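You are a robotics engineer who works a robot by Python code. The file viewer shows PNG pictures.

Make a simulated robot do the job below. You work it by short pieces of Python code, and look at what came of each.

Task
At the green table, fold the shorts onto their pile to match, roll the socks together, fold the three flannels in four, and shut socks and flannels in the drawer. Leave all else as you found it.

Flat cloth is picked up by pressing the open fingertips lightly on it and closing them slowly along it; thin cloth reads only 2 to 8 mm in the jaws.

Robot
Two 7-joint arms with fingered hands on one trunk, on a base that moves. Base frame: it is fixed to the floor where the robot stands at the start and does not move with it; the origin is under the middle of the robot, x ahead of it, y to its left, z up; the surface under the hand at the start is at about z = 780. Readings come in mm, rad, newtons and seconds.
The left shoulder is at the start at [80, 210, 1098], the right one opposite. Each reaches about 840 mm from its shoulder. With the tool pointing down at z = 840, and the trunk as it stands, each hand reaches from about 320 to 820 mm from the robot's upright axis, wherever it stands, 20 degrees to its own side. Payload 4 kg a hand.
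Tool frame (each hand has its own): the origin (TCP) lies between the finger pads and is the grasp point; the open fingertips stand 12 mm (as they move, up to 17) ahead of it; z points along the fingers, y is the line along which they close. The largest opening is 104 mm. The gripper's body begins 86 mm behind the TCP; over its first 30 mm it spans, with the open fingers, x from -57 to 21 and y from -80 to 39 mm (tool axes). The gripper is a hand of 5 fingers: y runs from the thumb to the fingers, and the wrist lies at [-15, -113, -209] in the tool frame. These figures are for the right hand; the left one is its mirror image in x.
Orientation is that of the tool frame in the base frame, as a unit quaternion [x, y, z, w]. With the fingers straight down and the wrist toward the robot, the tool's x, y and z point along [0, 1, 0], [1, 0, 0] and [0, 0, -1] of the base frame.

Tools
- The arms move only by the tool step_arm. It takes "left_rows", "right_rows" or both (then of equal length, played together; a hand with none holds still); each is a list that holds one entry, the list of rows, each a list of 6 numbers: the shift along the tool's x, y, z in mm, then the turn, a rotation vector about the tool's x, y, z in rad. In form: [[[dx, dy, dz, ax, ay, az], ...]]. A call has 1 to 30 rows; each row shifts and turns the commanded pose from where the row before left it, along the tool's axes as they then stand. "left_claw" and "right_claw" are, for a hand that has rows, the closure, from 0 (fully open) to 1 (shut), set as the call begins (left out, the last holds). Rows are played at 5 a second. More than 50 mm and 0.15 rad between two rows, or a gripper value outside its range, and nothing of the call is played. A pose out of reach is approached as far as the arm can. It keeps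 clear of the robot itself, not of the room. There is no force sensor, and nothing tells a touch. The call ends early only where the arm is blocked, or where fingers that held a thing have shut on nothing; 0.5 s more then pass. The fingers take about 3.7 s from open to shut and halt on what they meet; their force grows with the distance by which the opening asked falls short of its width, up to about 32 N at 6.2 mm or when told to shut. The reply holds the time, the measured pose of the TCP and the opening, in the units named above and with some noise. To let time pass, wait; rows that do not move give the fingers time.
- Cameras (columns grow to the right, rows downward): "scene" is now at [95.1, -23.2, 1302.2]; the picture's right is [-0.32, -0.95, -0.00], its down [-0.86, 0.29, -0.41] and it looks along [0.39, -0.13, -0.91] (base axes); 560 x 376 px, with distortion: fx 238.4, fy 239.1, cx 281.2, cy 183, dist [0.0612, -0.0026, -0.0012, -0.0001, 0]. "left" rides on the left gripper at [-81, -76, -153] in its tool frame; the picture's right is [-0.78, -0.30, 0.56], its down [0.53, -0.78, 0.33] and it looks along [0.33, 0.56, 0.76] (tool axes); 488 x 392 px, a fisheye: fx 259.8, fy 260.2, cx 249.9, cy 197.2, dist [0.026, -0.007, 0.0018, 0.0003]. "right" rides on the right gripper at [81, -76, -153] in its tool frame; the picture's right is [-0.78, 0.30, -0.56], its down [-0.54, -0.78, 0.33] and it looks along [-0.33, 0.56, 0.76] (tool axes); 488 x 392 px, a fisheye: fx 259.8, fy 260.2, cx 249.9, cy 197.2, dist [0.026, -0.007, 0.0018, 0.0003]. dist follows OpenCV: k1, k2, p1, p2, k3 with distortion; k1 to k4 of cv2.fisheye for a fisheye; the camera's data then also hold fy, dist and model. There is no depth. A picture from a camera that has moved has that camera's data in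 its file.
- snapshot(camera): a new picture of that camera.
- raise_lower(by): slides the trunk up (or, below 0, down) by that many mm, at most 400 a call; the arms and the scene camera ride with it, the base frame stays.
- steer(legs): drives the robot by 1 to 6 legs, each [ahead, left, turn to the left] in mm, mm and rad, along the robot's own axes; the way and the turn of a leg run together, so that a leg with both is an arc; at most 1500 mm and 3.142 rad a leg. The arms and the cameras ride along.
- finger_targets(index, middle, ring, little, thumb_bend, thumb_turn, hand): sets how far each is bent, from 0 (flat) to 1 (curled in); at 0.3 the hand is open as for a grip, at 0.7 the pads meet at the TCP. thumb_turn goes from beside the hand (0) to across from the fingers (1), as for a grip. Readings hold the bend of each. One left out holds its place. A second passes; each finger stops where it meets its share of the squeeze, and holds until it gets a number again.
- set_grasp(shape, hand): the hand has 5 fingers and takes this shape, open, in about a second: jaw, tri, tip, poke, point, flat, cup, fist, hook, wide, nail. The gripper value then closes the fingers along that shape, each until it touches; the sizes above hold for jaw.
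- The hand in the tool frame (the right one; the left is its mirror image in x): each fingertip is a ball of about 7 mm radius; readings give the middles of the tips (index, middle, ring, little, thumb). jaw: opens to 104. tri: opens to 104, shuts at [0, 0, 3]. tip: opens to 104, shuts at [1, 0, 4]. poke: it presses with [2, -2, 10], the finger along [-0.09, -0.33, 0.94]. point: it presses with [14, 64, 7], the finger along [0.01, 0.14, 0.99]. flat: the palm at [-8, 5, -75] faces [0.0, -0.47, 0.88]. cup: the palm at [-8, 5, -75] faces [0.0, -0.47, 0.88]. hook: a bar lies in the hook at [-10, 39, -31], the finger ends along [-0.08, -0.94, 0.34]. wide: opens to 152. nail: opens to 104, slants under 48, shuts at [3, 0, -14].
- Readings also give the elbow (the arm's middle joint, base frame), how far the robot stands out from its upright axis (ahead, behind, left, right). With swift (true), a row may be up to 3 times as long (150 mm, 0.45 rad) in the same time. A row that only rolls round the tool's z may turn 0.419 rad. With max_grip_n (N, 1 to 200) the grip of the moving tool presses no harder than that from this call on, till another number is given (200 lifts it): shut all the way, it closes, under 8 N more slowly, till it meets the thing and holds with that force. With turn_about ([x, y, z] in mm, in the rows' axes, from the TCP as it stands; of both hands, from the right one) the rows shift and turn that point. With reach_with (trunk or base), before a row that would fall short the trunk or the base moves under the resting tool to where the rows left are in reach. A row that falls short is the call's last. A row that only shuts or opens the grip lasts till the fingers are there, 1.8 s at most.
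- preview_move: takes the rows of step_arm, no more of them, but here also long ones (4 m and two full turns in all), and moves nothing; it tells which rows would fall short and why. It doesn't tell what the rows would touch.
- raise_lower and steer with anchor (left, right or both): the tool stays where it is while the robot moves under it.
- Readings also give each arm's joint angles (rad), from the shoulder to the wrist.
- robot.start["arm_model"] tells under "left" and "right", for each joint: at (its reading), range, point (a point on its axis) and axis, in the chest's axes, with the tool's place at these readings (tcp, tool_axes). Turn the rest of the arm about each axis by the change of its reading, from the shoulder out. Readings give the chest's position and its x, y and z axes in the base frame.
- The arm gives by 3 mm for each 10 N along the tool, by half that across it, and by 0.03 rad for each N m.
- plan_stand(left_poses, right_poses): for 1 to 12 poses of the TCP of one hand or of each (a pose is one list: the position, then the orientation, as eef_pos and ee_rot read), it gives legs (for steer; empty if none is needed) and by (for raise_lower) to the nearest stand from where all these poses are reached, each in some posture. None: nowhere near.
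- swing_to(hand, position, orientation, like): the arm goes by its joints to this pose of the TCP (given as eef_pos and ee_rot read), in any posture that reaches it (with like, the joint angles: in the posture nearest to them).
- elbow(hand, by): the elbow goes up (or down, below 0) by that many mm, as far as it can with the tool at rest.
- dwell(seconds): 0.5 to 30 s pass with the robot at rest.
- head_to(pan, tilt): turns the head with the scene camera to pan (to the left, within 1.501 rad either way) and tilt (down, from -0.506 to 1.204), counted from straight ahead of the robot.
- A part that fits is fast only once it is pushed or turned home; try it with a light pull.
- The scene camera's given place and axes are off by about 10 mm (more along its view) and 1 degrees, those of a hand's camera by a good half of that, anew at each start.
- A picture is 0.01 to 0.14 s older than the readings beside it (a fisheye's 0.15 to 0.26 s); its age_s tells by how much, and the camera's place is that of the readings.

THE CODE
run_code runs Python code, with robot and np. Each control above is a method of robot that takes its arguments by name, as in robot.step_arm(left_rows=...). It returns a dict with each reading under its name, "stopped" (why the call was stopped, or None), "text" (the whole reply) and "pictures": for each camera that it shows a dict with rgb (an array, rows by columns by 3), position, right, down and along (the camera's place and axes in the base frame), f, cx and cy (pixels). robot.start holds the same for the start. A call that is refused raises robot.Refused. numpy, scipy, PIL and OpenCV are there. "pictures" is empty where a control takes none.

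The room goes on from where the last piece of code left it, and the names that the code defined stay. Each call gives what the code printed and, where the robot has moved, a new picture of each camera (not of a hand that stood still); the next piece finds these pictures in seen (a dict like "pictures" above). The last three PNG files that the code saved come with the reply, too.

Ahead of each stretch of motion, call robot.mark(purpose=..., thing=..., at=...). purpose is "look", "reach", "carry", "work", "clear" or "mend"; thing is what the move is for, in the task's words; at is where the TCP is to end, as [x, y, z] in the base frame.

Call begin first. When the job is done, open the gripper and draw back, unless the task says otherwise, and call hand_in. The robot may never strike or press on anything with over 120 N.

Request:
begin()

```text
The code runs in /workdir/runs/start0.
time: 0.0
left_eef_pos: [424.3, 53.0, 865.2]
left_ee_rot: [0.707, 0.707, -0.001, -0.001]
left_gripper_width: 103.7
left_shape: jaw
left_bend: [0.3, 0.3, 0.3, 0.3, 0.3, 0.97]
left_fingertips: [[-6.5, 57.8, 3.0], [10.8, 59.1, 3.9], [27.3, 60.8, -0.1], [43.1, 57.0, -19.2], [0.8, -59.9, 2.2]]
left_joint angles: [-1.319, 0.665, 0.935, 2.077, -0.71, -1.705, -0.068]
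left_elbow: [108.0, 36.0, 854.0]
right_eef_pos: [437.2, -358.8, 891.2]
right_ee_rot: [0.708, 0.706, -0.001, -0.001]
right_gripper_width: 103.7
right_shape: jaw
right_bend: [0.3, 0.3, 0.3, 0.3, 0.3, 0.97]
right_fingertips: [[5.9, 58.0, 2.5], [-10.8, 59.5, 4.2], [-27.5, 58.4, -0.5], [-43.1, 56.8, -19.5], [-0.1, -59.0, 1.8]]
right_joint angles: [1.311, 0.827, -0.906, 1.995, 0.838, -1.698, 0.11]
right_elbow: [119.0, -419.0, 886.0]
trunk travel left (down, up): [-473.0, 367.0]
robot x, y, heading: [0.7, 0.6, -0.006]
stands out: [510.0, 270.0, 290.0, 490.0]
chest position: [1.9, -1.5, 1097.8]
chest axes: [[1.0, 0.0, -0.0018], [0.0, 1.0, 0.0014], [0.0018, -0.0014, 1.0]]
head pan, tilt: [-0.328, 1.143]
at 0 s; pictures: scene, right, left
```

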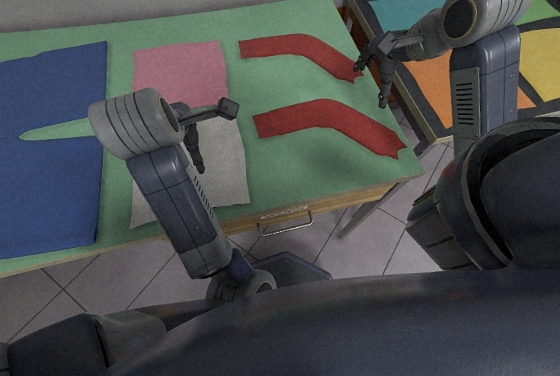

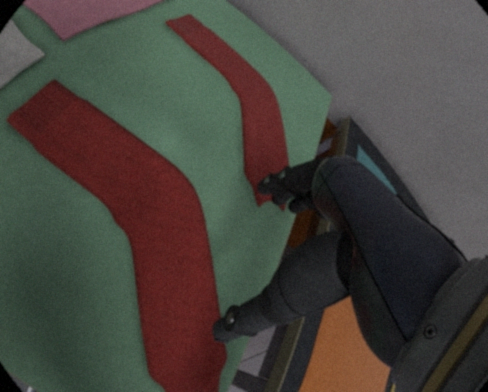

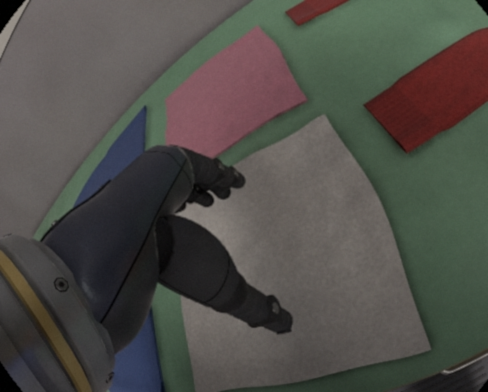

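```python
import numpy as np, cv2, json
from PIL import Image
s=robot.start
for k,v in s.items():
    if k=='pictures':
        for c,p in v.items():
            print(c,{kk:(vv if kk!='rgb' else vv.shape) for kk,vv in p.items()})
    elif k!='text': print(k,v)
print([m for m in dir(robot) if not m.startswith('_')])
robot.mark(purpose="look",thing="green table",at=[424,53,865])
r=robot.head_to(pan=0.55,tilt=0.95)
print(r['text'])
```

```text
stopped None
time 0.0
left_eef_pos [424.3, 53.0, 865.2]
left_ee_rot [0.707, 0.707, -0.001, -0.001]
left_gripper_width 103.7
left_shape jaw
left_bend [0.3, 0.3, 0.3, 0.3, 0.3, 0.97]
left_fingertips [[-6.5, 57.8, 3.0], [10.8, 59.1, 3.9], [27.3, 60.8, -0.1], [43.1, 57.0, -19.2], [0.8, -59.9, 2.2]]
left_joint angles [-1.319, 0.665, 0.935, 2.077, -0.71, -1.705, -0.068]
left_elbow [108.0, 36.0, 854.0]
right_eef_pos [437.2, -358.8, 891.2]
right_ee_rot [0.708, 0.706, -0.001, -0.001]
right_gripper_width 103.7
right_shape jaw
right_bend [0.3, 0.3, 0.3, 0.3, 0.3, 0.97]
right_fingertips [[5.9, 58.0, 2.5], [-10.8, 59.5, 4.2], [-27.5, 58.4, -0.5], [-43.1, 56.8, -19.5], [-0.1, -59.0, 1.8]]
right_joint angles [1.311, 0.827, -0.906, 1.995, 0.838, -1.698, 0.11]
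right_elbow [119.0, -419.0, 886.0]
trunk travel left (down, up) [-473.0, 367.0]
robot x, y, heading [0.7, 0.6, -0.006]
stands out [510.0, 270.0, 290.0, 490.0]
chest position [1.9, -1.5, 1097.8]
chest axes [[1.0, 0.0, -0.0018], [0.0, 1.0, 0.0014], [0.0018, -0.0014, 1.0]]
head pan, tilt [-0.328, 1.143]
scene {'position': array([  95.1,  -23.2, 1302.2]), 'right': array([-3.221e-01, -9.467e-01, -8.000e-04]), 'down': array([-0.8622,  0.2937, -0.4126]), 'along': array([ 0.3909, -0.1323, -0.9109]), 'f': 238.4, 'cx': 281.2, 'cy': 183.0, 'fy': 239.1, 'dist': array([ 0.0612, -0.0026, -0.0012, -0.0001,  0.    ]), 'model': 'radial', 'age_s': 0.044, 'rgb': (376, 560, 3)}
right {'position': array([ 359.7, -276.9, 1043. ]), 'right': array([ 0.2982, -0.7765,  0.5552]), 'down': array([-0.7781, -0.5346, -0.3298]), 'along': array([ 0.553 , -0.3337, -0.7635]), 'f': 259.8, 'cx': 249.9, 'cy': 197.2, 'fy': 260.2, 'dist': array([ 0.026 , -0.007 ,  0.0018,  0.0003]), 'model': 'fisheye', 'age_s': 0.188, 'rgb': (392, 488, 3)}
left {'position': array([ 347.9,  -28.5, 1016.6]), 'right': array([-0.2957, -0.7763, -0.5566]), 'down': array([-0.7784,  0.5336, -0.3307]), 'along': array([ 0.5538,  0.3355, -0.7621]), 'f': 259.8, 'cx': 249.9, 'cy': 197.2, 'fy': 260.2, 'dist': array([ 0.026 , -0.007 ,  0.0018,  0.0003]), 'model': 'fisheye', 'age_s': 0.201, 'rgb': (392, 488, 3)}
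arm_model {'left': {'at': [-1.31912, 0.66462, 0.9348, 2.07747, -0.71122, -1.70588, -0.06807], 'range': [[-1.8675, 1.8675], [-1.15192, 2.16421], [-2.56563, 2.56563], [0.03491, 2.56563], [-2.86234, 2.86234], [-2.00713, 2.00713], [-3.00197, 3.00197]], 'point': [[77.9, 211.6, 69.9], [78.1, 211.5, -0.1], [92.0, 157.7, -70.8], [106.7, 37.0, -243.2], [163.2, 56.7, -165.5], [307.4, 71.0, -22.0], [349.7, 70.9, -77.9]], 'axis': [[-0.0018, 0.0014, 1.0], [-0.9685, -0.2491, -0.0014], [-0.155, 0.5984, 0.786], [-0.4184, -0.7605, 0.4965], [-0.7073, -0.0702, -0.7035], [0.055, -0.9975, 0.0442], [-0.6031, 0.0021, 0.7977]], 'slides': [False, False, False, False, False, False, False], 'tcp': [421.3, 55.4, -231.0], 'tool_axes': [[-0.0007, 1.0, -0.0032], [1.0, 0.0007, 0.0016], [0.0016, -0.0032, -1.0]]}, 'right': {'at': [1.31092, 0.82711, -0.9053, 1.99526, 0.83846, -1.69803, 0.10943], 'range': [[-1.8675, 1.8675], [-1.15192, 2.16421], [-2.56563, 2.56563], [0.03491, 2.56563], [-2.86234, 2.86234], [-2.00713, 2.00713], [-3.00197, 3.00197]], 'point': [[77.9, -208.4, 70.5], [78.1, -208.5, 0.5], [95.2, -272.6, -60.3], [117.8, -418.1, -211.3], [175.5, -392.9, -136.1], [320.7, -370.5, 5.5], [362.8, -370.8, -50.5]], 'axis': [[0.0018, -0.0014, -1.0], [-0.9664, -0.2569, -0.0013], [0.1903, -0.7122, -0.6757], [-0.461, -0.6725, 0.579], [0.7115, 0.1098, 0.694], [0.0861, -0.9939, 0.069], [0.6015, -0.0034, -0.7989]], 'slides': [False, False, False, False, False, False, False], 'tcp': [434.1, -356.4, -203.9], 'tool_axes': [[0.0012, 1.0, -0.0033], [1.0, -0.0012, -0.0004], [-0.0004, -0.0033, -1.0]]}}
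['Refused', 'start']
time: 1.6
left_eef_pos: [424.6, 52.7, 865.4]
left_ee_rot: [0.707, 0.707, -0.001, -0.001]
left_gripper_width: 103.7
left_shape: jaw
left_bend: [0.3, 0.3, 0.3, 0.3, 0.3, 0.97]
left_fingertips: [[-6.5, 57.8, 3.0], [10.8, 59.1, 3.9], [27.3, 60.8, -0.1], [43.1, 57.0, -19.2], [0.8, -59.9, 2.2]]
left_joint angles: [-1.318, 0.667, 0.934, 2.075, -0.714, -1.707, -0.068]
left_elbow: [109.0, 35.0, 855.0]
right_eef_pos: [437.2, -358.7, 891.4]
right_ee_rot: [0.708, 0.706, -0.002, -0.002]
right_gripper_width: 103.7
right_shape: jaw
right_bend: [0.3, 0.3, 0.3, 0.3, 0.3, 0.97]
right_fingertips: [[5.9, 58.0, 2.5], [-10.8, 59.5, 4.2], [-27.5, 58.4, -0.5], [-43.1, 56.8, -19.5], [-0.1, -59.0, 1.8]]
right_joint angles: [1.311, 0.829, -0.904, 1.995, 0.84, -1.7, 0.11]
right_elbow: [120.0, -420.0, 886.0]
trunk travel left (down, up): [-473.0, 367.0]
robot x, y, heading: [0.7, 0.6, -0.006]
stands out: [510.0, 270.0, 290.0, 490.0]
chest position: [1.9, -1.5, 1097.7]
chest axes: [[1.0, 0.0, -0.0018], [0.0, 1.0, 0.0014], [0.0018, -0.0014, 1.0]]
head pan, tilt: [0.55, 0.948]
at 2 s; pictures: scene
```

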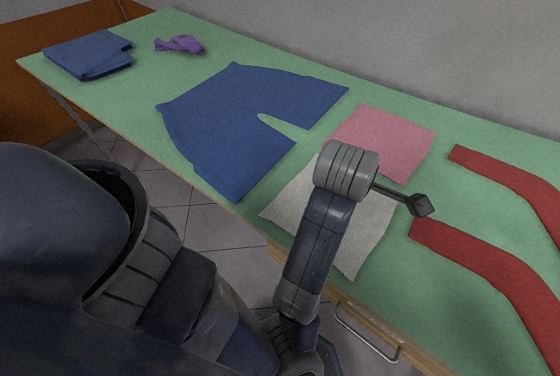

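```python
from scipy.spatial.transform import Rotation as Rot
def Kof(p): return np.array([[p['f'],0,p['cx']],[0,p['fy'],p['cy']],[0,0,1.]])
def Rof(p): return np.array([p['right'],p['down'],p['along']],float)
def rays(p,uv):
    uv=np.array(uv,float).reshape(-1,1,2)
    if p['model']=='fisheye': n=cv2.fisheye.undistortPoints(uv,Kof(p),np.array(p['dist'],float))
    else: n=cv2.undistortPoints(uv,Kof(p),np.array(p['dist'],float))
    n=n.reshape(-1,2); d=np.c_[n,np.ones(len(n))]@Rof(p)
    return d/np.linalg.norm(d,axis=1)[:,None]
def bp(p,uv,z=780):
    d=rays(p,uv); o=np.array(p['position'],float)
    return o+d*((z-o[2])/d[:,2])[:,None]
def proj(p,P):
    P=np.array(P,float).reshape(-1,3)
    c=(P-np.array(p['position']))@Rof(p).T
    k=np.array(p['dist'],float)
    if p['model']=='fisheye':
        r=np.hypot(c[:,0],c[:,1])+1e-9; th=np.arctan2(r,c[:,2])
        td=th*(1+k[0]*th**2+k[1]*th**4+k[2]*th**6+k[3]*th**8)
        x=c[:,0]/r*td; y=c[:,1]/r*td; bad=th>1.45
    else:
        zz=np.maximum(c[:,2],1e-6); x0=c[:,0]/zz; y0=c[:,1]/zz; r2=x0**2+y0**2
        f=1+k[0]*r2+k[1]*r2**2+k[4]*r2**3
        x=x0*f+2*k[2]*x0*y0+k[3]*(r2+2*x0**2); y=y0*f+k[2]*(r2+2*y0**2)+2*k[3]*x0*y0
        bad=(c[:,2]<1)|(r2>4)
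    uv=np.c_[x*p['f']+p['cx'],y*p['fy']+p['cy']]; uv[bad]=-1000
    return uv
def top(p,xr,yr,z=780,sc=1.0,name=None,grid=50,gain=1.0):
    # image: up = +x, left = +y
    xs=np.arange(xr[1],xr[0],-1/sc); ys=np.arange(yr[1],yr[0],-1/sc)
    Y,X=np.meshgrid(ys,xs)
    uv=proj(p,np.c_[X.ravel(),Y.ravel(),np.full(X.size,z)]).astype(np.float32)
    im=cv2.remap(np.ascontiguousarray(p['rgb']),uv[:,0].reshape(X.shape),uv[:,1].reshape(X.shape),cv2.INTER_CUBIC)
    im=np.clip(im.astype(float)*gain,0,255).astype(np.uint8)
    if grid:
        ov=im.copy()
        for x in range(int(np.ceil(xr[0]/grid))*grid,int(xr[1])+1,grid):
            v=int(round((xr[1]-x)*sc)); cv2.line(ov,(0,v),(im.shape[1],v),(255,255,255),1)
        for y in range(int(np.ceil(yr[0]/grid))*grid,int(yr[1])+1,grid):
            u=int(round((yr[1]-y)*sc)); cv2.line(ov,(u,0),(u,im.shape[0]),(255,255,255),1)
        im=cv2.addWeighted(ov,0.22,im,0.78,0)
        for x in range(int(np.ceil(xr[0]/grid))*grid,int(xr[1])+1,grid):
            v=int(round((xr[1]-x)*sc)); cv2.putText(im,str(x),(0,v-2),0,0.36,(255,255,0),1)
        for y in range(int(np.ceil(yr[0]/grid))*grid,int(yr[1])+1,grid):
            u=int(round((yr[1]-y)*sc)); cv2.putText(im,str(y),(u+1,10),0,0.36,(255,255,0),1)
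    if name: Image.fromarray(im).save(name)
    return im
def crop(p,box,k=4,name='c.png',gain=1.0):
    im=p['rgb'][box[1]:box[3],box[0]:box[2]]
    im=cv2.resize(im,None,fx=k,fy=k,interpolation=cv2.INTER_CUBIC)
    im=np.clip(im.astype(float)*gain,0,255).astype(np.uint8)
    if name: Image.fromarray(im).save(name)
    return im
S0=robot.start['pictures']['scene']; S1=seen['scene']
top(S1,(200,1000),(-300,1500),sc=0.8,name='a.png',grid=100,gain=1.3)
top(S0,(200,1000),(-600,600),sc=1,name='b.png',grid=100,gain=1.3)
crop(S1,(0,0,280,140),5,'c.png',1.4)
```

```text
at 2 s; pictures: a.png, b.png, c.png
```

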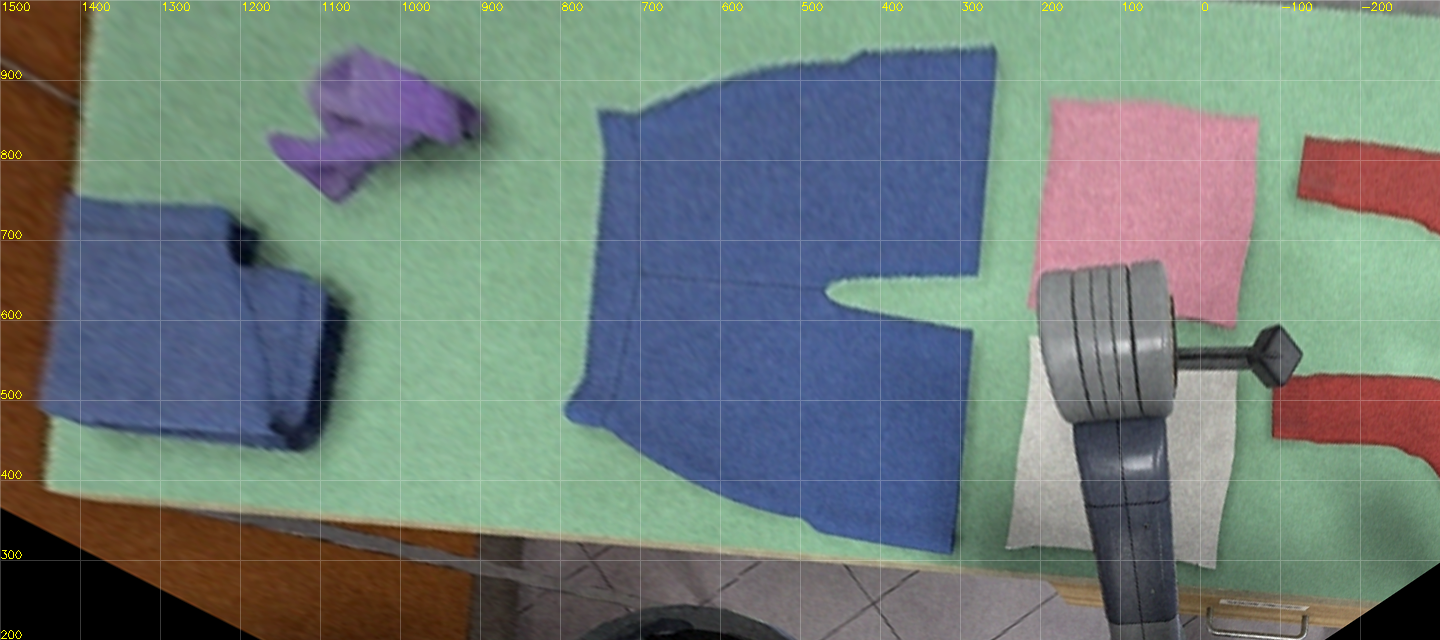

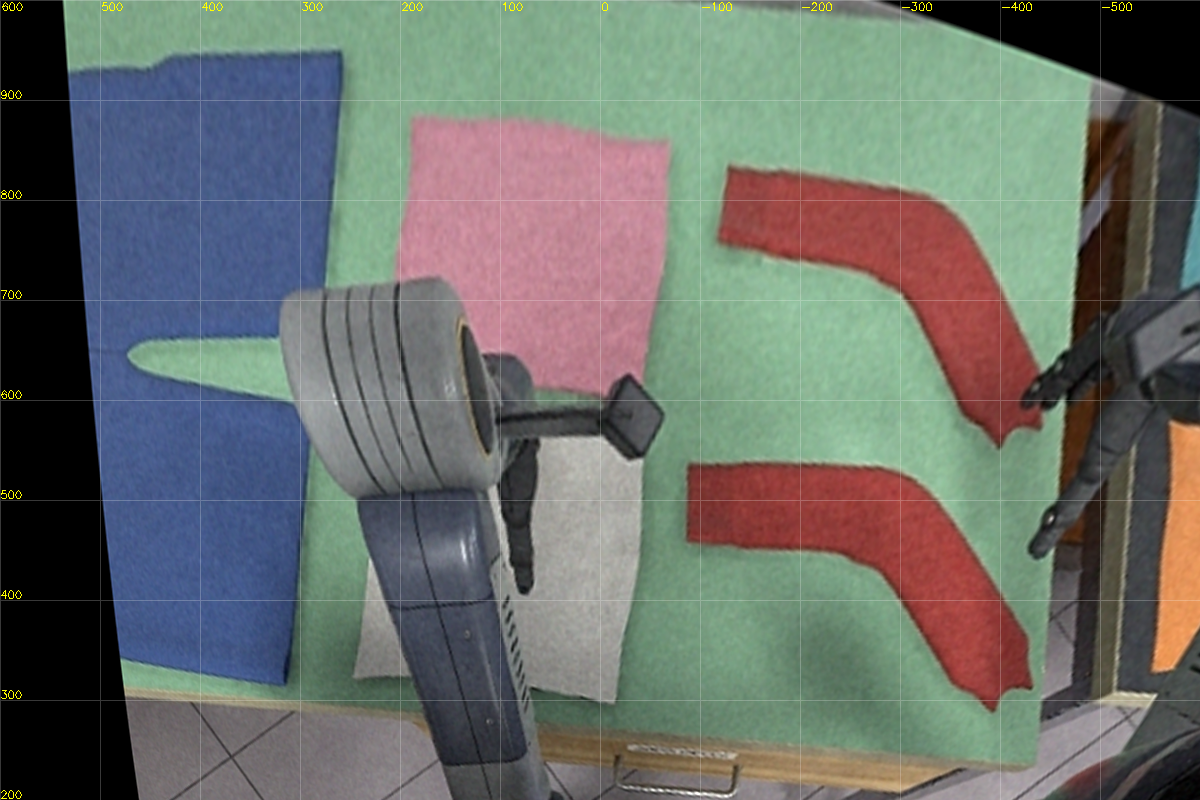

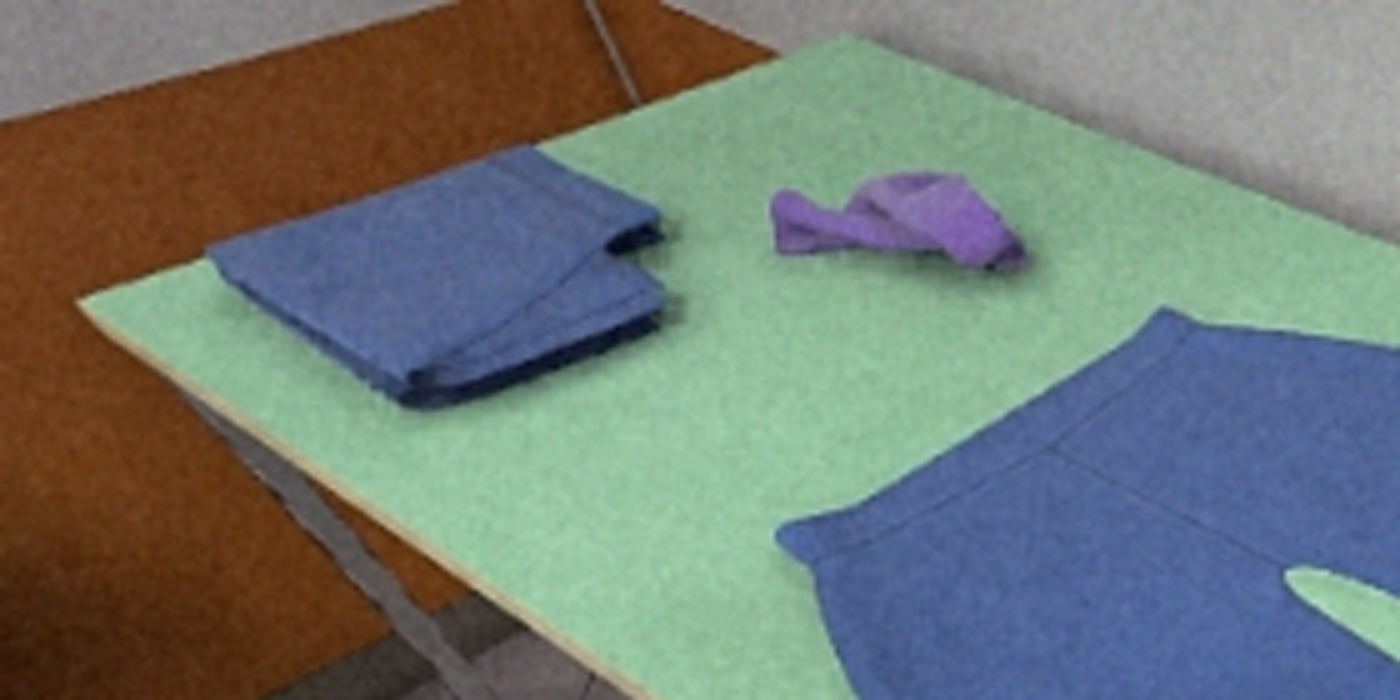

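```python
L0=robot.start['pictures']['left']; R0=robot.start['pictures']['right']
top(L0,(200,1000),(-500,500),sc=1,name='a.png',grid=100,gain=1.6)
top(R0,(200,1000),(-600,400),sc=1,name='b.png',grid=100,gain=1.6)
crop(S0,(150,150,450,330),4,'c.png',1.6)
```

```text
at 2 s; pictures: a.png, b.png, c.png
```

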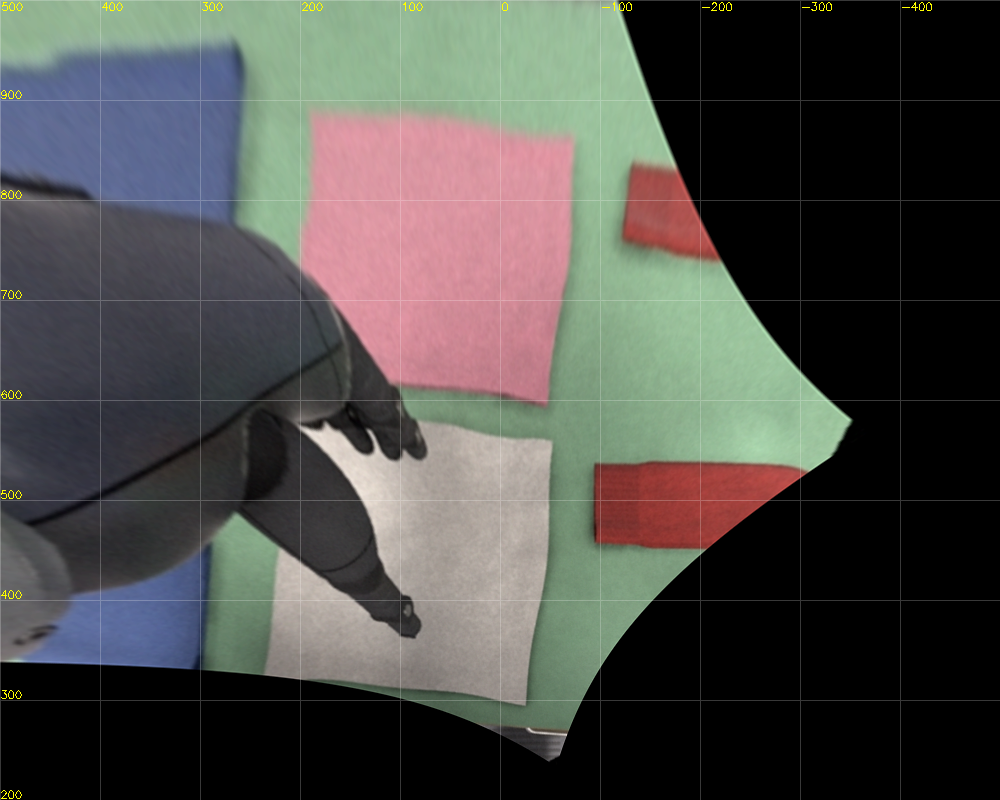

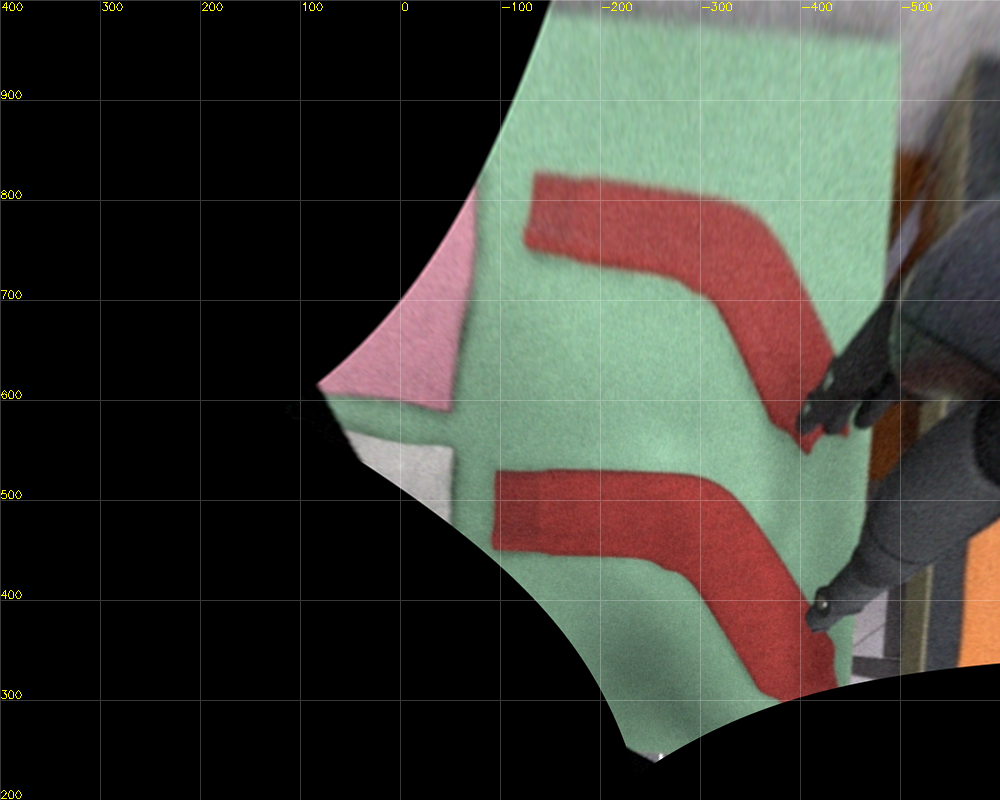

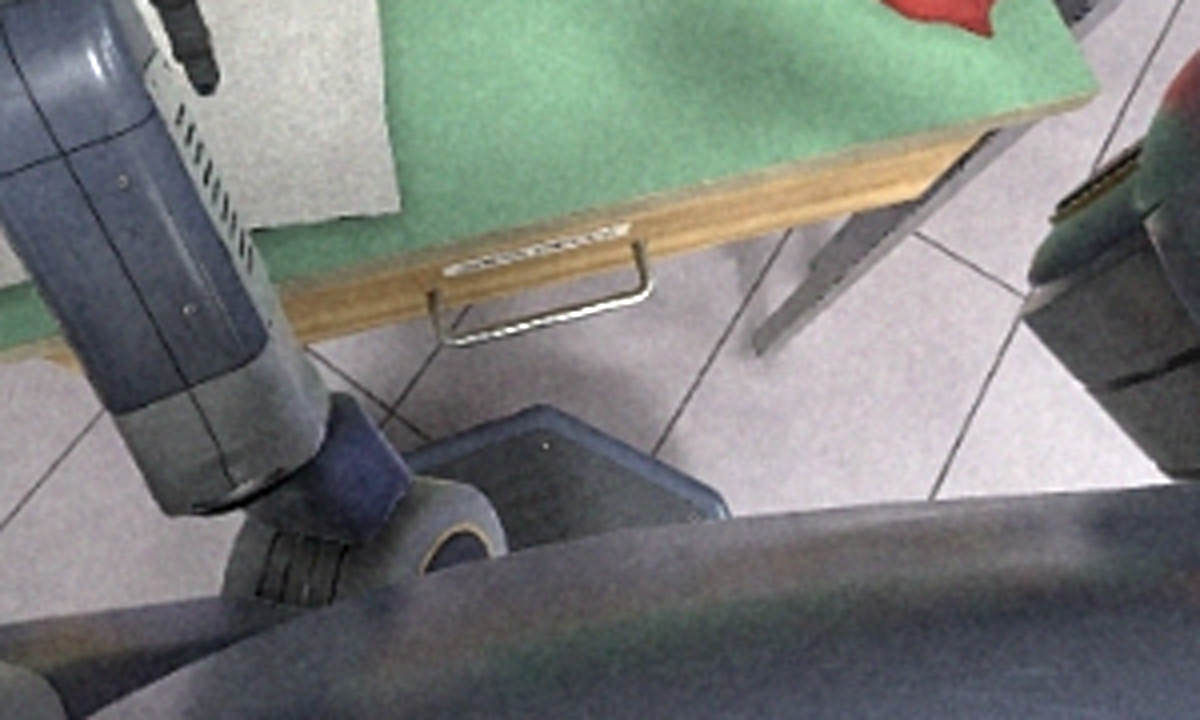

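```python
import pickle
from scipy.optimize import least_squares
from scipy.spatial.transform import Slerp
AM=robot.start['arm_model']
def rotm(a,t):
    a=np.array(a,float); a/=np.linalg.norm(a); K=np.array([[0,-a[2],a[1]],[a[2],0,-a[0]],[-a[1],a[0],0]])
    return np.eye(3)+np.sin(t)*K+(1-np.cos(t))*K@K
def fk(h,q):
    m=AM[h]; R=np.eye(3); t=np.zeros(3); pts=[]; axs=[]
    for i in range(7):
        p=np.array(m['point'][i]); pts.append(R@p+t); axs.append(R@np.array(m['axis'][i]))
        Ri=rotm(m['axis'][i],q[i]-m['at'][i]); t=R@(p-Ri@p)+t; R=R@Ri
    return R@np.array(m['tcp'])+t, R@np.array(m['tool_axes']).T, np.array(pts), np.array(axs)
def ik(h,p,Rt,q0,it=80,margin=0.03):
    rg=np.array(AM[h]['range']); q=np.array(q0,float)
    for k in range(it):
        pp,RR,pts,axs=fk(h,q)
        e=np.r_[p-pp,200*Rot.from_matrix(Rt@RR.T).as_rotvec()]
        if np.linalg.norm(e)<0.3: break
        J=np.r_[np.cross(axs,pp-pts).T,200*axs.T]
        w=np.ones(7)
        for _ in range(2):
            Jw=J*w; dq=w*(Jw.T@np.linalg.solve(Jw@Jw.T+100*np.eye(6),e))
            hit=((q+dq<rg[:,0]+margin)&(dq<0))|((q+dq>rg[:,1]-margin)&(dq>0))
            if not hit.any(): break
            w[hit]=0.05
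        dq*=min(1,0.3/np.abs(dq).max()); q=np.clip(q+dq,rg[:,0]+margin,rg[:,1]-margin)
    return q,np.linalg.norm(e),pts
DOWN=np.array([[0,1,0],[1,0,0],[0,0,-1.]]).T
def ori(yaw=0,pitch=0,roll=0):
    # yaw about world z; pitch>0: fingers lean toward tool +y (ahead); roll about the closing line, >0: fingers lean toward tool +x (left)
    return rotm([0,0,1],yaw)@DOWN@rotm([1,0,0],-pitch)@rotm([0,1,0],roll)
print(ori(0,0.3,0)[:,2],ori(0,0,0.3)[:,2])
for ch in (1098,1170,1240):
  for pitch in (0,0.3,-0.3):
    ok=[]
    q=AM['right']['at']
    for x in list(range(420,920,20)):
        q,e,pts=ik('right',np.array([x,-230,790-ch]),ori(0,pitch),q)
        if e<1: ok.append((x,int(pts[3][0]),int(pts[3][1]),int(pts[3][2]+ch)))
    q=AM['right']['at']; ok2=[]
    for x in list(range(400,100,-20)):
        q,e,pts=ik('right',np.array([x,-230,790-ch]),ori(0,pitch),q)
        if e<1: ok2.append((x,int(pts[3][0]),int(pts[3][1]),int(pts[3][2]+ch)))
    print(ch,pitch,ok[-1],ok2[-1] if ok2 else None)
print(robot.preview_move(right_rows=[[[0,400,100,0,0,0]]]))
```

```text
[ 0.29552021  0.         -0.95533649] [ 0.          0.29552021 -0.95533649]
1098 0 (780, 366, -250, 1026) (300, -10, -471, 983)
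1098 0.3 (480, 70, -141, 805) (120, -10, 52, 978)
1098 -0.3 (700, 355, -284, 1011) (240, 4, -474, 980)
1170 0 (760, 351, -259, 1056) (120, -24, 49, 1054)
1170 0.3 (500, 71, -106, 887) (120, -40, 40, 1050)
1170 -0.3 (700, 356, -259, 1069) (220, 1, -484, 1080)
1240 0 (720, 318, -284, 1077) (120, -64, 23, 1113)
1240 0.3 (760, 313, -282, 1068) (120, -77, 12, 1109)
1240 -0.3 (680, 345, -253, 1110) (260, 3, -452, 1081)
{'stopped': None, 'text': 'right hand would fall short: row 1 (row 1: joint 4 at its end (1 is at the shoulder); short by 74.0 mm and 0.0 rad; no clear posture reaches the last pose from here; it does with the base 200.0 mm ahead and 0.0 to the left; with reach_with the robot looks for a place from which the rows are in reach)\nright fingertips at the last pose, as now bent (base frame): [[894.0, -353.0, 788.0], [895.0, -370.0, 787.0], [895.0, -387.0, 791.0], [893.0, -402.0, 810.0], [777.0, -358.0, 789.0]]', 'right hand would fall short': 'row 1 (row 1: joint 4 at its end (1 is at the shoulder); short by 74.0 mm and 0.0 rad; no clear posture reaches the last pose from here; it does with the base 200.0 mm ahead and 0.0 to the left; with reach_with the robot looks for a place from which the rows are in reach)', 'right fingertips at the last pose, as now bent (base frame)': [[894.0, -353.0, 788.0], [895.0, -370.0, 787.0], [895.0, -387.0, 791.0], [893.0, -402.0, 810.0], [777.0, -358.0, 789.0]], 'pictures': {}}
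at 2 s; pictures: scene
```

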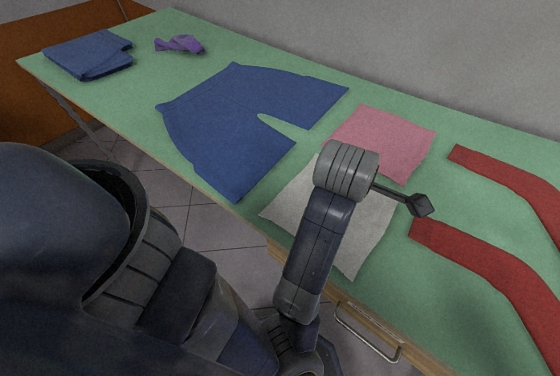

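```python
from scipy.interpolate import CubicSpline, PchipInterpolator
TH=-0.0843; RT=rotm([0,0,1],TH)
def B(p): return RT@np.array(p,float)          # table -> base
def T(p): return (np.array(p,float)@RT)        # base -> table
def O(yaw=0,pitch=0,roll=0): return RT@ori(yaw,pitch,roll)
LAST=dict(robot.start); CMD={}; LOG=[]
def meas(h,r=None):
    r=r or LAST
    return np.array(r[h+'_eef_pos'],float),Rot.from_quat(r[h+'_ee_rot']).as_matrix()
def sync(hs=('left','right')):
    for h in hs: CMD[h]=meas(h)
def upd(r):
    global LAST
    if 'left_eef_pos' in r: LAST=r; LOG.append(r)
    return r
upd(r); sync()
def ypr(R):
    M=DOWN.T@RT.T@R; a=Rot.from_matrix(M).as_euler('ZXY'); return np.round([-a[0],-a[1],a[2]],3)
def show(hs=('left','right'),r=None):
    r=r or LAST
    if r.get('stopped'): print('STOPPED:',r['stopped'])
    for h in hs:
        p,R=meas(h,r)
        print(h,'tcp',np.round(T(p),1),'ypr',ypr(R),'d_cmd',np.round(T(p-CMD[h][0]),1),'w',r[h+'_gripper_width'],'elbow',np.round(T(r[h+'_elbow'])),'q',np.round(r[h+'_joint angles'],2))
    c=T(r['chest position']); ax=r['chest axes'][0]
    print('t',r['time'],'chest',np.round(c,1),'hd',round(np.arctan2(ax[1],ax[0])-TH,3),'out',r['stands out'])
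def tips(h,r=None):
    r=r or LAST; p,R=meas(h,r); return T(p+np.array(r[h+'_fingertips'])@R.T)
def rows_of(h,poses):
    p,R=CMD[h]; rows=[]
    for (p2,R2) in poses:
        rows.append([float(x) for x in np.r_[R.T@(p2-p),Rot.from_matrix(R.T@R2).as_rotvec()]]); p,R=p2,R2
    return rows
def plan(W,v=42,w=0.13,ease=True,nmin=1):
    # W: {hand:[(pos_table,R or None),...]} all with the same count; smooth path through them
    hs=list(W); P={};Rs={}
    for h in hs:
        P[h]=[CMD[h][0]]; Rs[h]=[CMD[h][1]]
        for wp in W[h]:
            P[h].append(B(wp[0])); Rs[h].append(wp[1] if wp[1] is not None else Rs[h][-1])
    n=len(P[hs[0]])
    seg=[max(1e-3,max(max(np.linalg.norm(P[h][i+1]-P[h][i])/v,Rot.from_matrix(Rs[h][i].T@Rs[h][i+1]).magnitude()/w) for h in hs)) for i in range(n-1)]
    s=np.r_[0,np.cumsum(seg)]; ss=np.linspace(0,s[-1],600)
    F={h:PchipInterpolator(s,np.array(P[h])) for h in hs}; G={h:Slerp(s,Rot.from_matrix(np.array(Rs[h]))) for h in hs}
    d=np.zeros(599)
    for h in hs:
        rr=G[h](ss); d=np.maximum(d,np.maximum(np.linalg.norm(np.diff(F[h](ss),axis=0),axis=1)/v,(rr[:-1].inv()*rr[1:]).magnitude()/w))
    c=np.r_[0,np.cumsum(d+1e-9)]; Ltot=c[-1]
    N=max(nmin,int(np.ceil(Ltot+(1.4 if ease else 0))))
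    k=np.ones(N)
    if ease and N>=5: k[[0,-1]]=0.5; k[[1,-2]]=0.85
    elif ease and N>=3: k[[0,-1]]=0.6
    t=np.interp(np.cumsum(k)/k.sum()*Ltot,c,ss); t=np.clip(t,0,s[-1])
    return {h:[(F[h](x),G[h](x).as_matrix()) for x in t] for h in hs}
def play(PP,claw=None,**kw):
    n=len(next(iter(PP.values()))); nc=int(np.ceil(n/30)); sz=int(np.ceil(n/nc))
    for i in range(0,n,sz):
        a={}
        for h in PP:
            a[h+'_rows']=[rows_of(h,PP[h][i:i+sz])]
            if claw and h in claw and i==0: a[h+'_claw']=float(claw[h])
        r=upd(robot.step_arm(**a,**kw))
        for h in PP: CMD[h]=PP[h][min(i+sz,n)-1]
        if r['stopped'] or 'short' in r['text']:
            print('!!',r['stopped'],[l for l in r['text'].split('\n') if 'short' in l]); sync(list(PP)); return r
    return r
def prev(PP):
    a={}
    for h in PP:
        ps=PP[h]
        if len(ps)>30: ps=[ps[int(round(i))] for i in np.linspace(0,len(ps)-1,30)]
        a[h+'_rows']=[rows_of(h,ps)]
    r=robot.preview_move(**a); t='\n'.join(l for l in r['text'].split('\n') if 'fingertips' not in l); print(t); return 'would fall short' not in t
def mv(W,claw=None,v=42,w=0.13,nmin=1,ease=True,**kw): return play(plan(W,v,w,ease,nmin),claw,**kw)
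def mark(purpose,thing,at): robot.mark(purpose=purpose,thing=thing,at=[float(x) for x in B(at)])
def basepose():
    c=T(LAST['chest position']); ax=LAST['chest axes'][0]; return c[0],c[1],np.arctan2(ax[1],ax[0])-TH
def goto(pts,**kw):
    u,v,a=basepose(); legs=[]
    for (u2,v2,a2) in pts:
        d=np.array([u2-u,v2-v]); da=a2-a; am=a+da/2
        k=1 if abs(da)<1e-3 else (da/2)/np.sin(da/2)
        legs.append([float(k*(np.cos(am)*d[0]+np.sin(am)*d[1])),float(k*(-np.sin(am)*d[0]+np.cos(am)*d[1])),float(da)]); u,v,a=u2,v2,a2
    r=upd(robot.steer(legs=legs,**kw)); sync(); return r
def topT(p,ur,vr,z=782,sc=1.0,name='a.png',grid=50,gain=1.4):
    q=dict(p); q['position']=T(p['position'])
    for k in ('right','down','along'): q[k]=T(p[k])
    return top(q,ur,vr,z,sc,name,grid,gain)
def bpT(p,uv,z=782): return T(bp(p,uv,z))
# chest silhouette
for uv in [(330,283),(400,275),(250,297)]: print(np.round(bp(S0,[uv],780)),np.round(bp(S0,[uv],1100)))
PP=plan({'left':[(T([470,300,930]),ori())],'right':[(T([470,-330,930]),ori())]})
prev(PP)
mark('reach','shorts',T([470,300,930]))
play(PP,{'left':0.36,'right':0.36}); show()
print(LAST['left_fingertips'],LAST['right_fingertips'],LAST['left_bend'])
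```

```text
[[  80. -121.  780.]] [[  89.  -61. 1100.]]
[[  50. -260.  780.]] [[  78. -115. 1100.]]
[[108.  37. 780.]] [[ 100.    0. 1100.]]
every row is in reach
left tcp [441.6 339.7 929.8] ypr [ 0.084 -0.003  0.   ] d_cmd [-1.5  1.2 -0.2] w 68.4 elbow [308.  98. 970.] q [-0.47  1.16  1.08  1.98 -0.67 -1.9  -1.03]
right tcp [ 494.7 -288.4  931. ] ypr [ 0.081 -0.006 -0.   ] d_cmd [-1.4  0.9  1. ] w 66.3 elbow [ 208. -420.  921.] q [ 1.12  0.99 -0.84  1.94  0.87 -1.76  0.27]
t 4.3 chest [ 2.8000e+00 -7.0000e-01  1.0974e+03] hd 0.084 out [540.0, 270.0, 360.0, 510.0]
[[-6.3, 40.3, 4.4], [10.8, 40.0, 4.6], [27.4, 41.1, -1.1], [42.1, 42.7, -12.5], [-0.4, -41.3, 3.1]] [[5.2, 40.6, 4.2], [-11.4, 40.4, 4.1], [-26.6, 41.0, 0.1], [-43.7, 42.4, -13.1], [-1.2, -40.2, 3.1]] [0.44, 0.45, 0.44, 0.44, 0.43, 0.99]
at 4 s; pictures: scene, right, left
```

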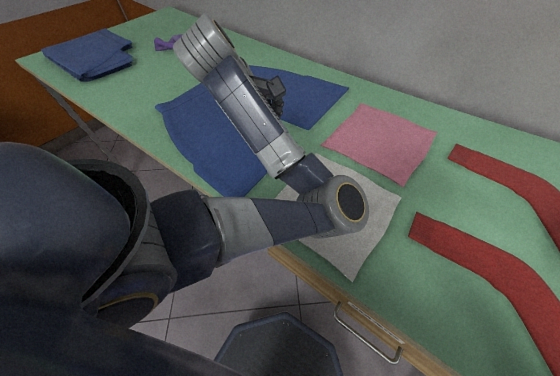

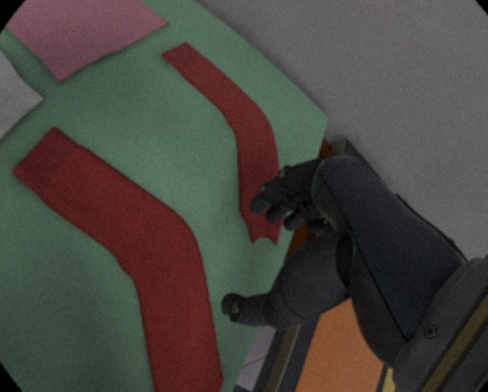

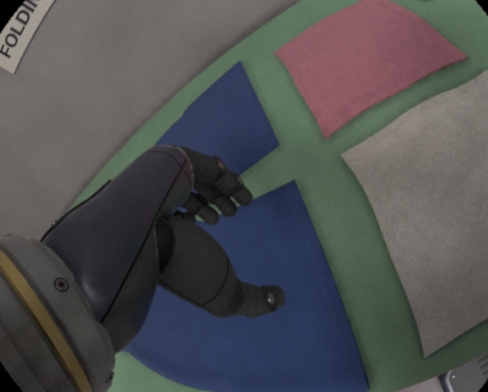

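```python
def chestT(r=None):
    r=r or LAST; return np.array(r['chest position']),np.array(r['chest axes']).T
def ikw(h,pT,R,q0):
    c,A=chestT(); q,e,pts=ik(h,A.T@(B(pT)-c),A.T@R,q0); return q,e,T(pts@A.T+c)
def simswing(h,q1,n=9):
    c,A=chestT(); q0=np.array(LAST[h+'_joint angles'])
    for s in np.linspace(0,1,n):
        p,R,pts,_=fk(h,q0+(q1-q0)*s); print(np.round(T(A@p+c)),np.round(T(A@pts[3]+c)),ypr(A@R))
qr=np.array(LAST['right_joint angles'])
q,e,pts=ikw('left',T([520,330,940]),ori(),qr); print(np.round(q,2),e,np.round(pts[3]))
simswing('left',q)
S2=seen['scene']; L2=seen['left']; R2=seen['right']
topT(S2,(200,1000),(-500,500),name='a.png',grid=100)
crop(L2,(200,30,420,250),5,'c.png',1.8)
```

```text
[ 1.    1.08 -0.84  1.74  0.85 -1.68  0.26] 0.02389844835881494 [170. 452. 943.]
[440. 341. 930.] [308.  99. 970.] [ 0.085 -0.    -0.001]
[ 475.  381. 1001.] [323. 149. 963.] [0.152 0.223 0.075]
[ 496.  401. 1065.] [328. 201. 958.] [0.154 0.397 0.146]
[ 511.  404. 1109.] [324. 253. 953.] [0.105 0.502 0.217]
[ 523.  395. 1126.] [309. 304. 949.] [0.035 0.529 0.271]
[ 532.  383. 1112.] [285. 351. 946.] [-0.017  0.48   0.281]
[ 533.  375. 1072.] [253. 392. 944.] [-0.026  0.368  0.232]
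[ 521.  372. 1011.] [214. 426. 943.] [0.011 0.205 0.133]
[490. 373. 940.] [170. 452. 943.] [ 0.084  0.    -0.   ]
at 4 s; pictures: a.png, c.png
```

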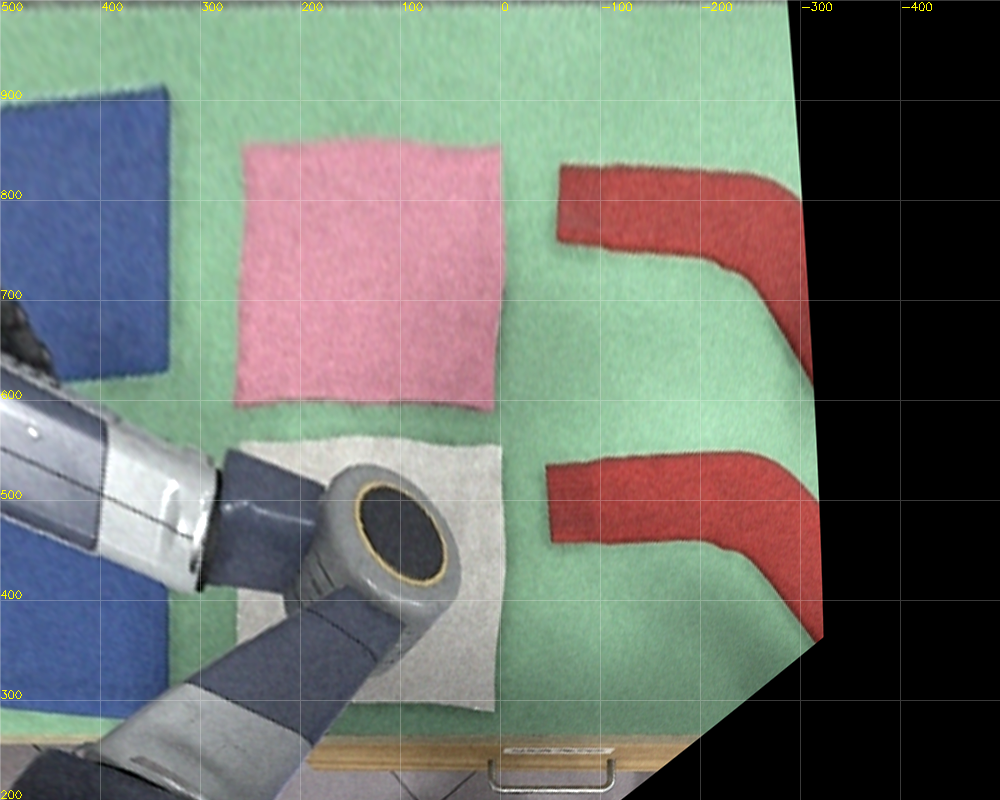

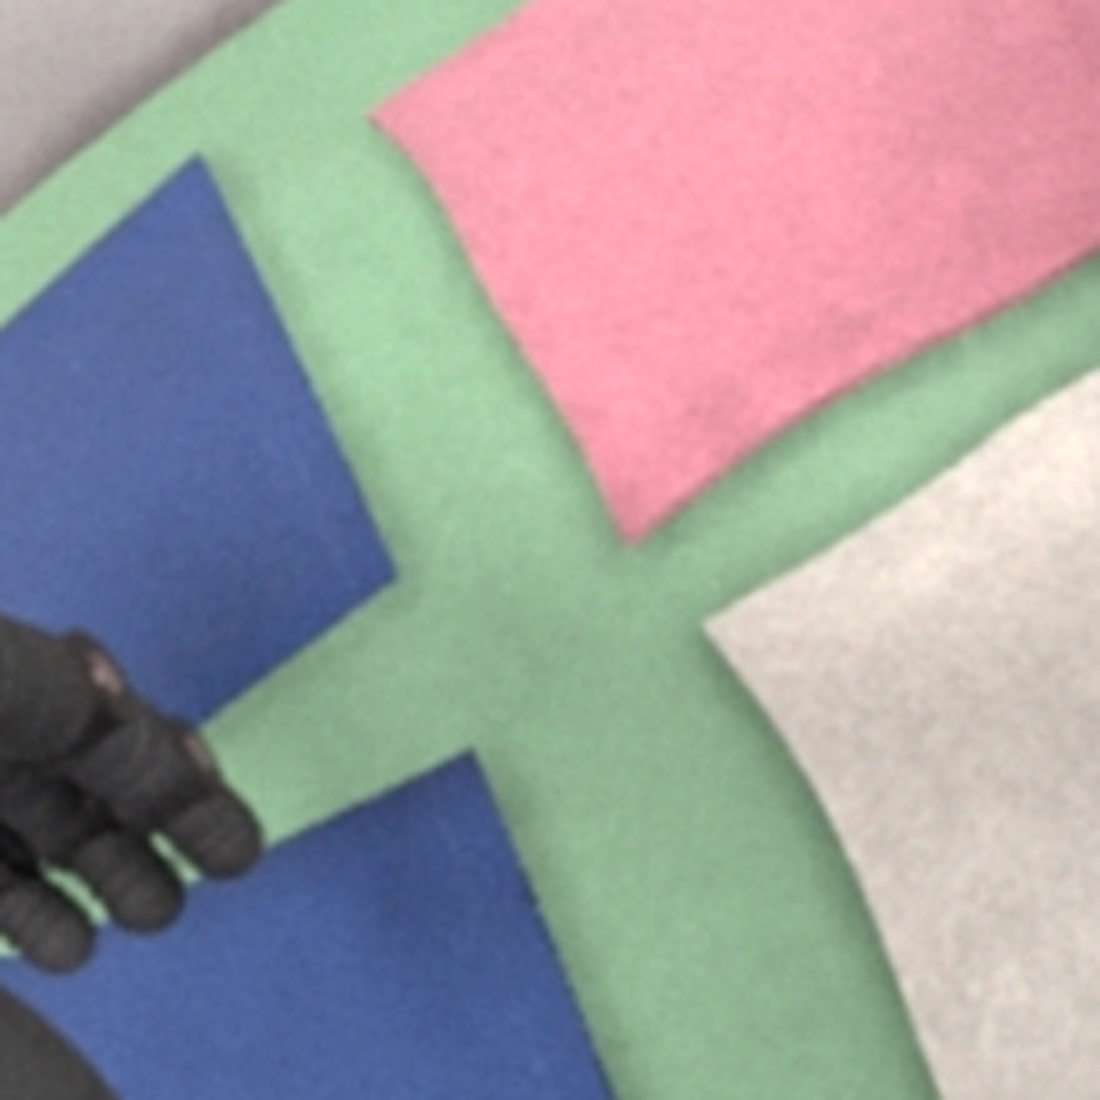

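```python
mark('reach','shorts',T([500,330,940]))
q,e,pts=ikw('left',T([500,330,940]),ori(),qr)
r=upd(robot.swing_to(hand='left',position=[500,330,940],orientation=[float(x) for x in Rot.from_matrix(ori()).as_quat()],like=[float(x) for x in q])); sync(); show()
mark('reach','shorts',[620,910,940])
goto([(20,400,0),(120,580,0)]); show()
mark('look','pile of shorts and the sign',[620,910,940])
r=upd(robot.head_to(pan=0.0,tilt=0.55)); S3=r['pictures']['scene']
crop(S3,(0,0,560,376),2,'a.png',1.3)
```

```text
left tcp [470.6 370.7 940.8] ypr [ 0.084  0.004 -0.001] d_cmd [0. 0. 0.] w 68.4 elbow [160. 445. 930.] q [ 1.02  1.03 -0.79  1.82  0.84 -1.74  0.24]
right tcp [ 494.6 -288.   931. ] ypr [ 0.081 -0.006 -0.   ] d_cmd [0. 0. 0.] w 66.3 elbow [ 207. -420.  921.] q [ 1.12  0.99 -0.84  1.93  0.87 -1.75  0.27]
t 8.5 chest [2.5000e+00 2.0000e-01 1.0974e+03] hd 0.084 out [570.0, 270.0, 500.0, 510.0]
left tcp [607.4 920.5 939.8] ypr [ 0.015 -0.004  0.001] d_cmd [0. 0. 0.] w 68.4 elbow [ 304. 1015.  931.] q [ 1.02  1.03 -0.79  1.82  0.84 -1.74  0.24]
right tcp [586.6 261.5 931.1] ypr [ 0.015 -0.003 -0.006] d_cmd [0. 0. 0.] w 66.3 elbow [290. 149. 921.] q [ 1.12  0.99 -0.84  1.94  0.86 -1.75  0.27]
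t 12.7 chest [ 115.   582.8 1097.4] hd 0.015 out [570.0, 270.0, 500.0, 510.0]
Traceback (most recent call last):
  File "code7", line 8, in <module>
    r=upd(robot.head_to(pan=0.0,tilt=0.55)); S3=r['pictures']['scene']
                                                ~~~~~~~~~~~~~^^^^^^^^^
KeyError: 'scene'
at 14 s; pictures: scene, right, left
```

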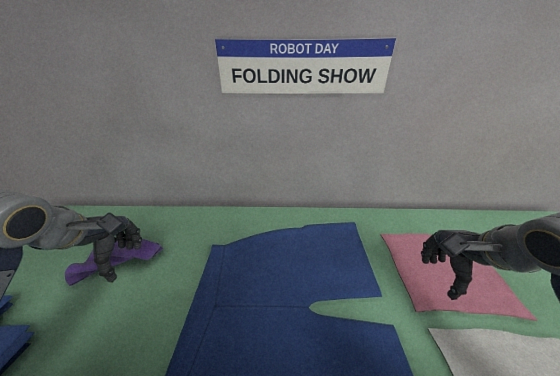

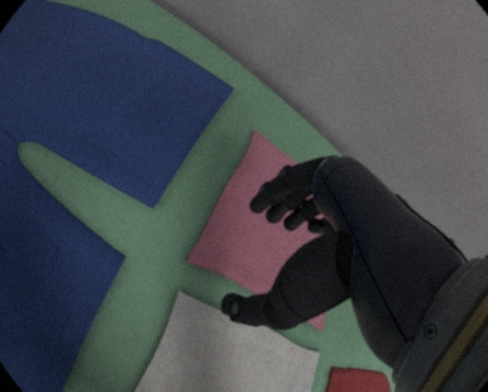

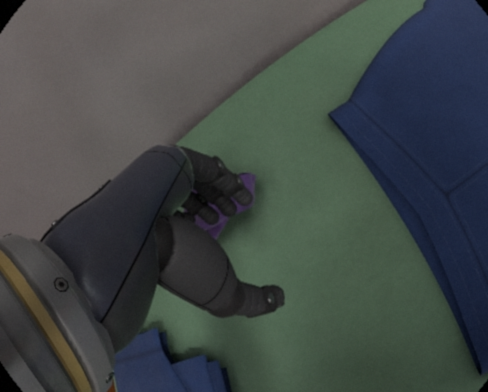

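```python
def snap(c):
    r=robot.snapshot(camera=c); return r['pictures'][c]
S3=seen['scene']; L3=seen['left']; R3=seen['right']
r=upd(robot.head_to(pan=0.25,tilt=1.0)); print(list(r['pictures']))
S4=snap('scene')
topT(S4,(200,1000),(200,1500),name='a.png',grid=100,gain=1.7)
crop(L3,(280,40,488,392),4,'b.png',2.2)
crop(S4,(0,60,200,260),5,'c.png',2)
```

```text
[]
at 15 s; pictures: scene, a.png, b.png, c.png
```

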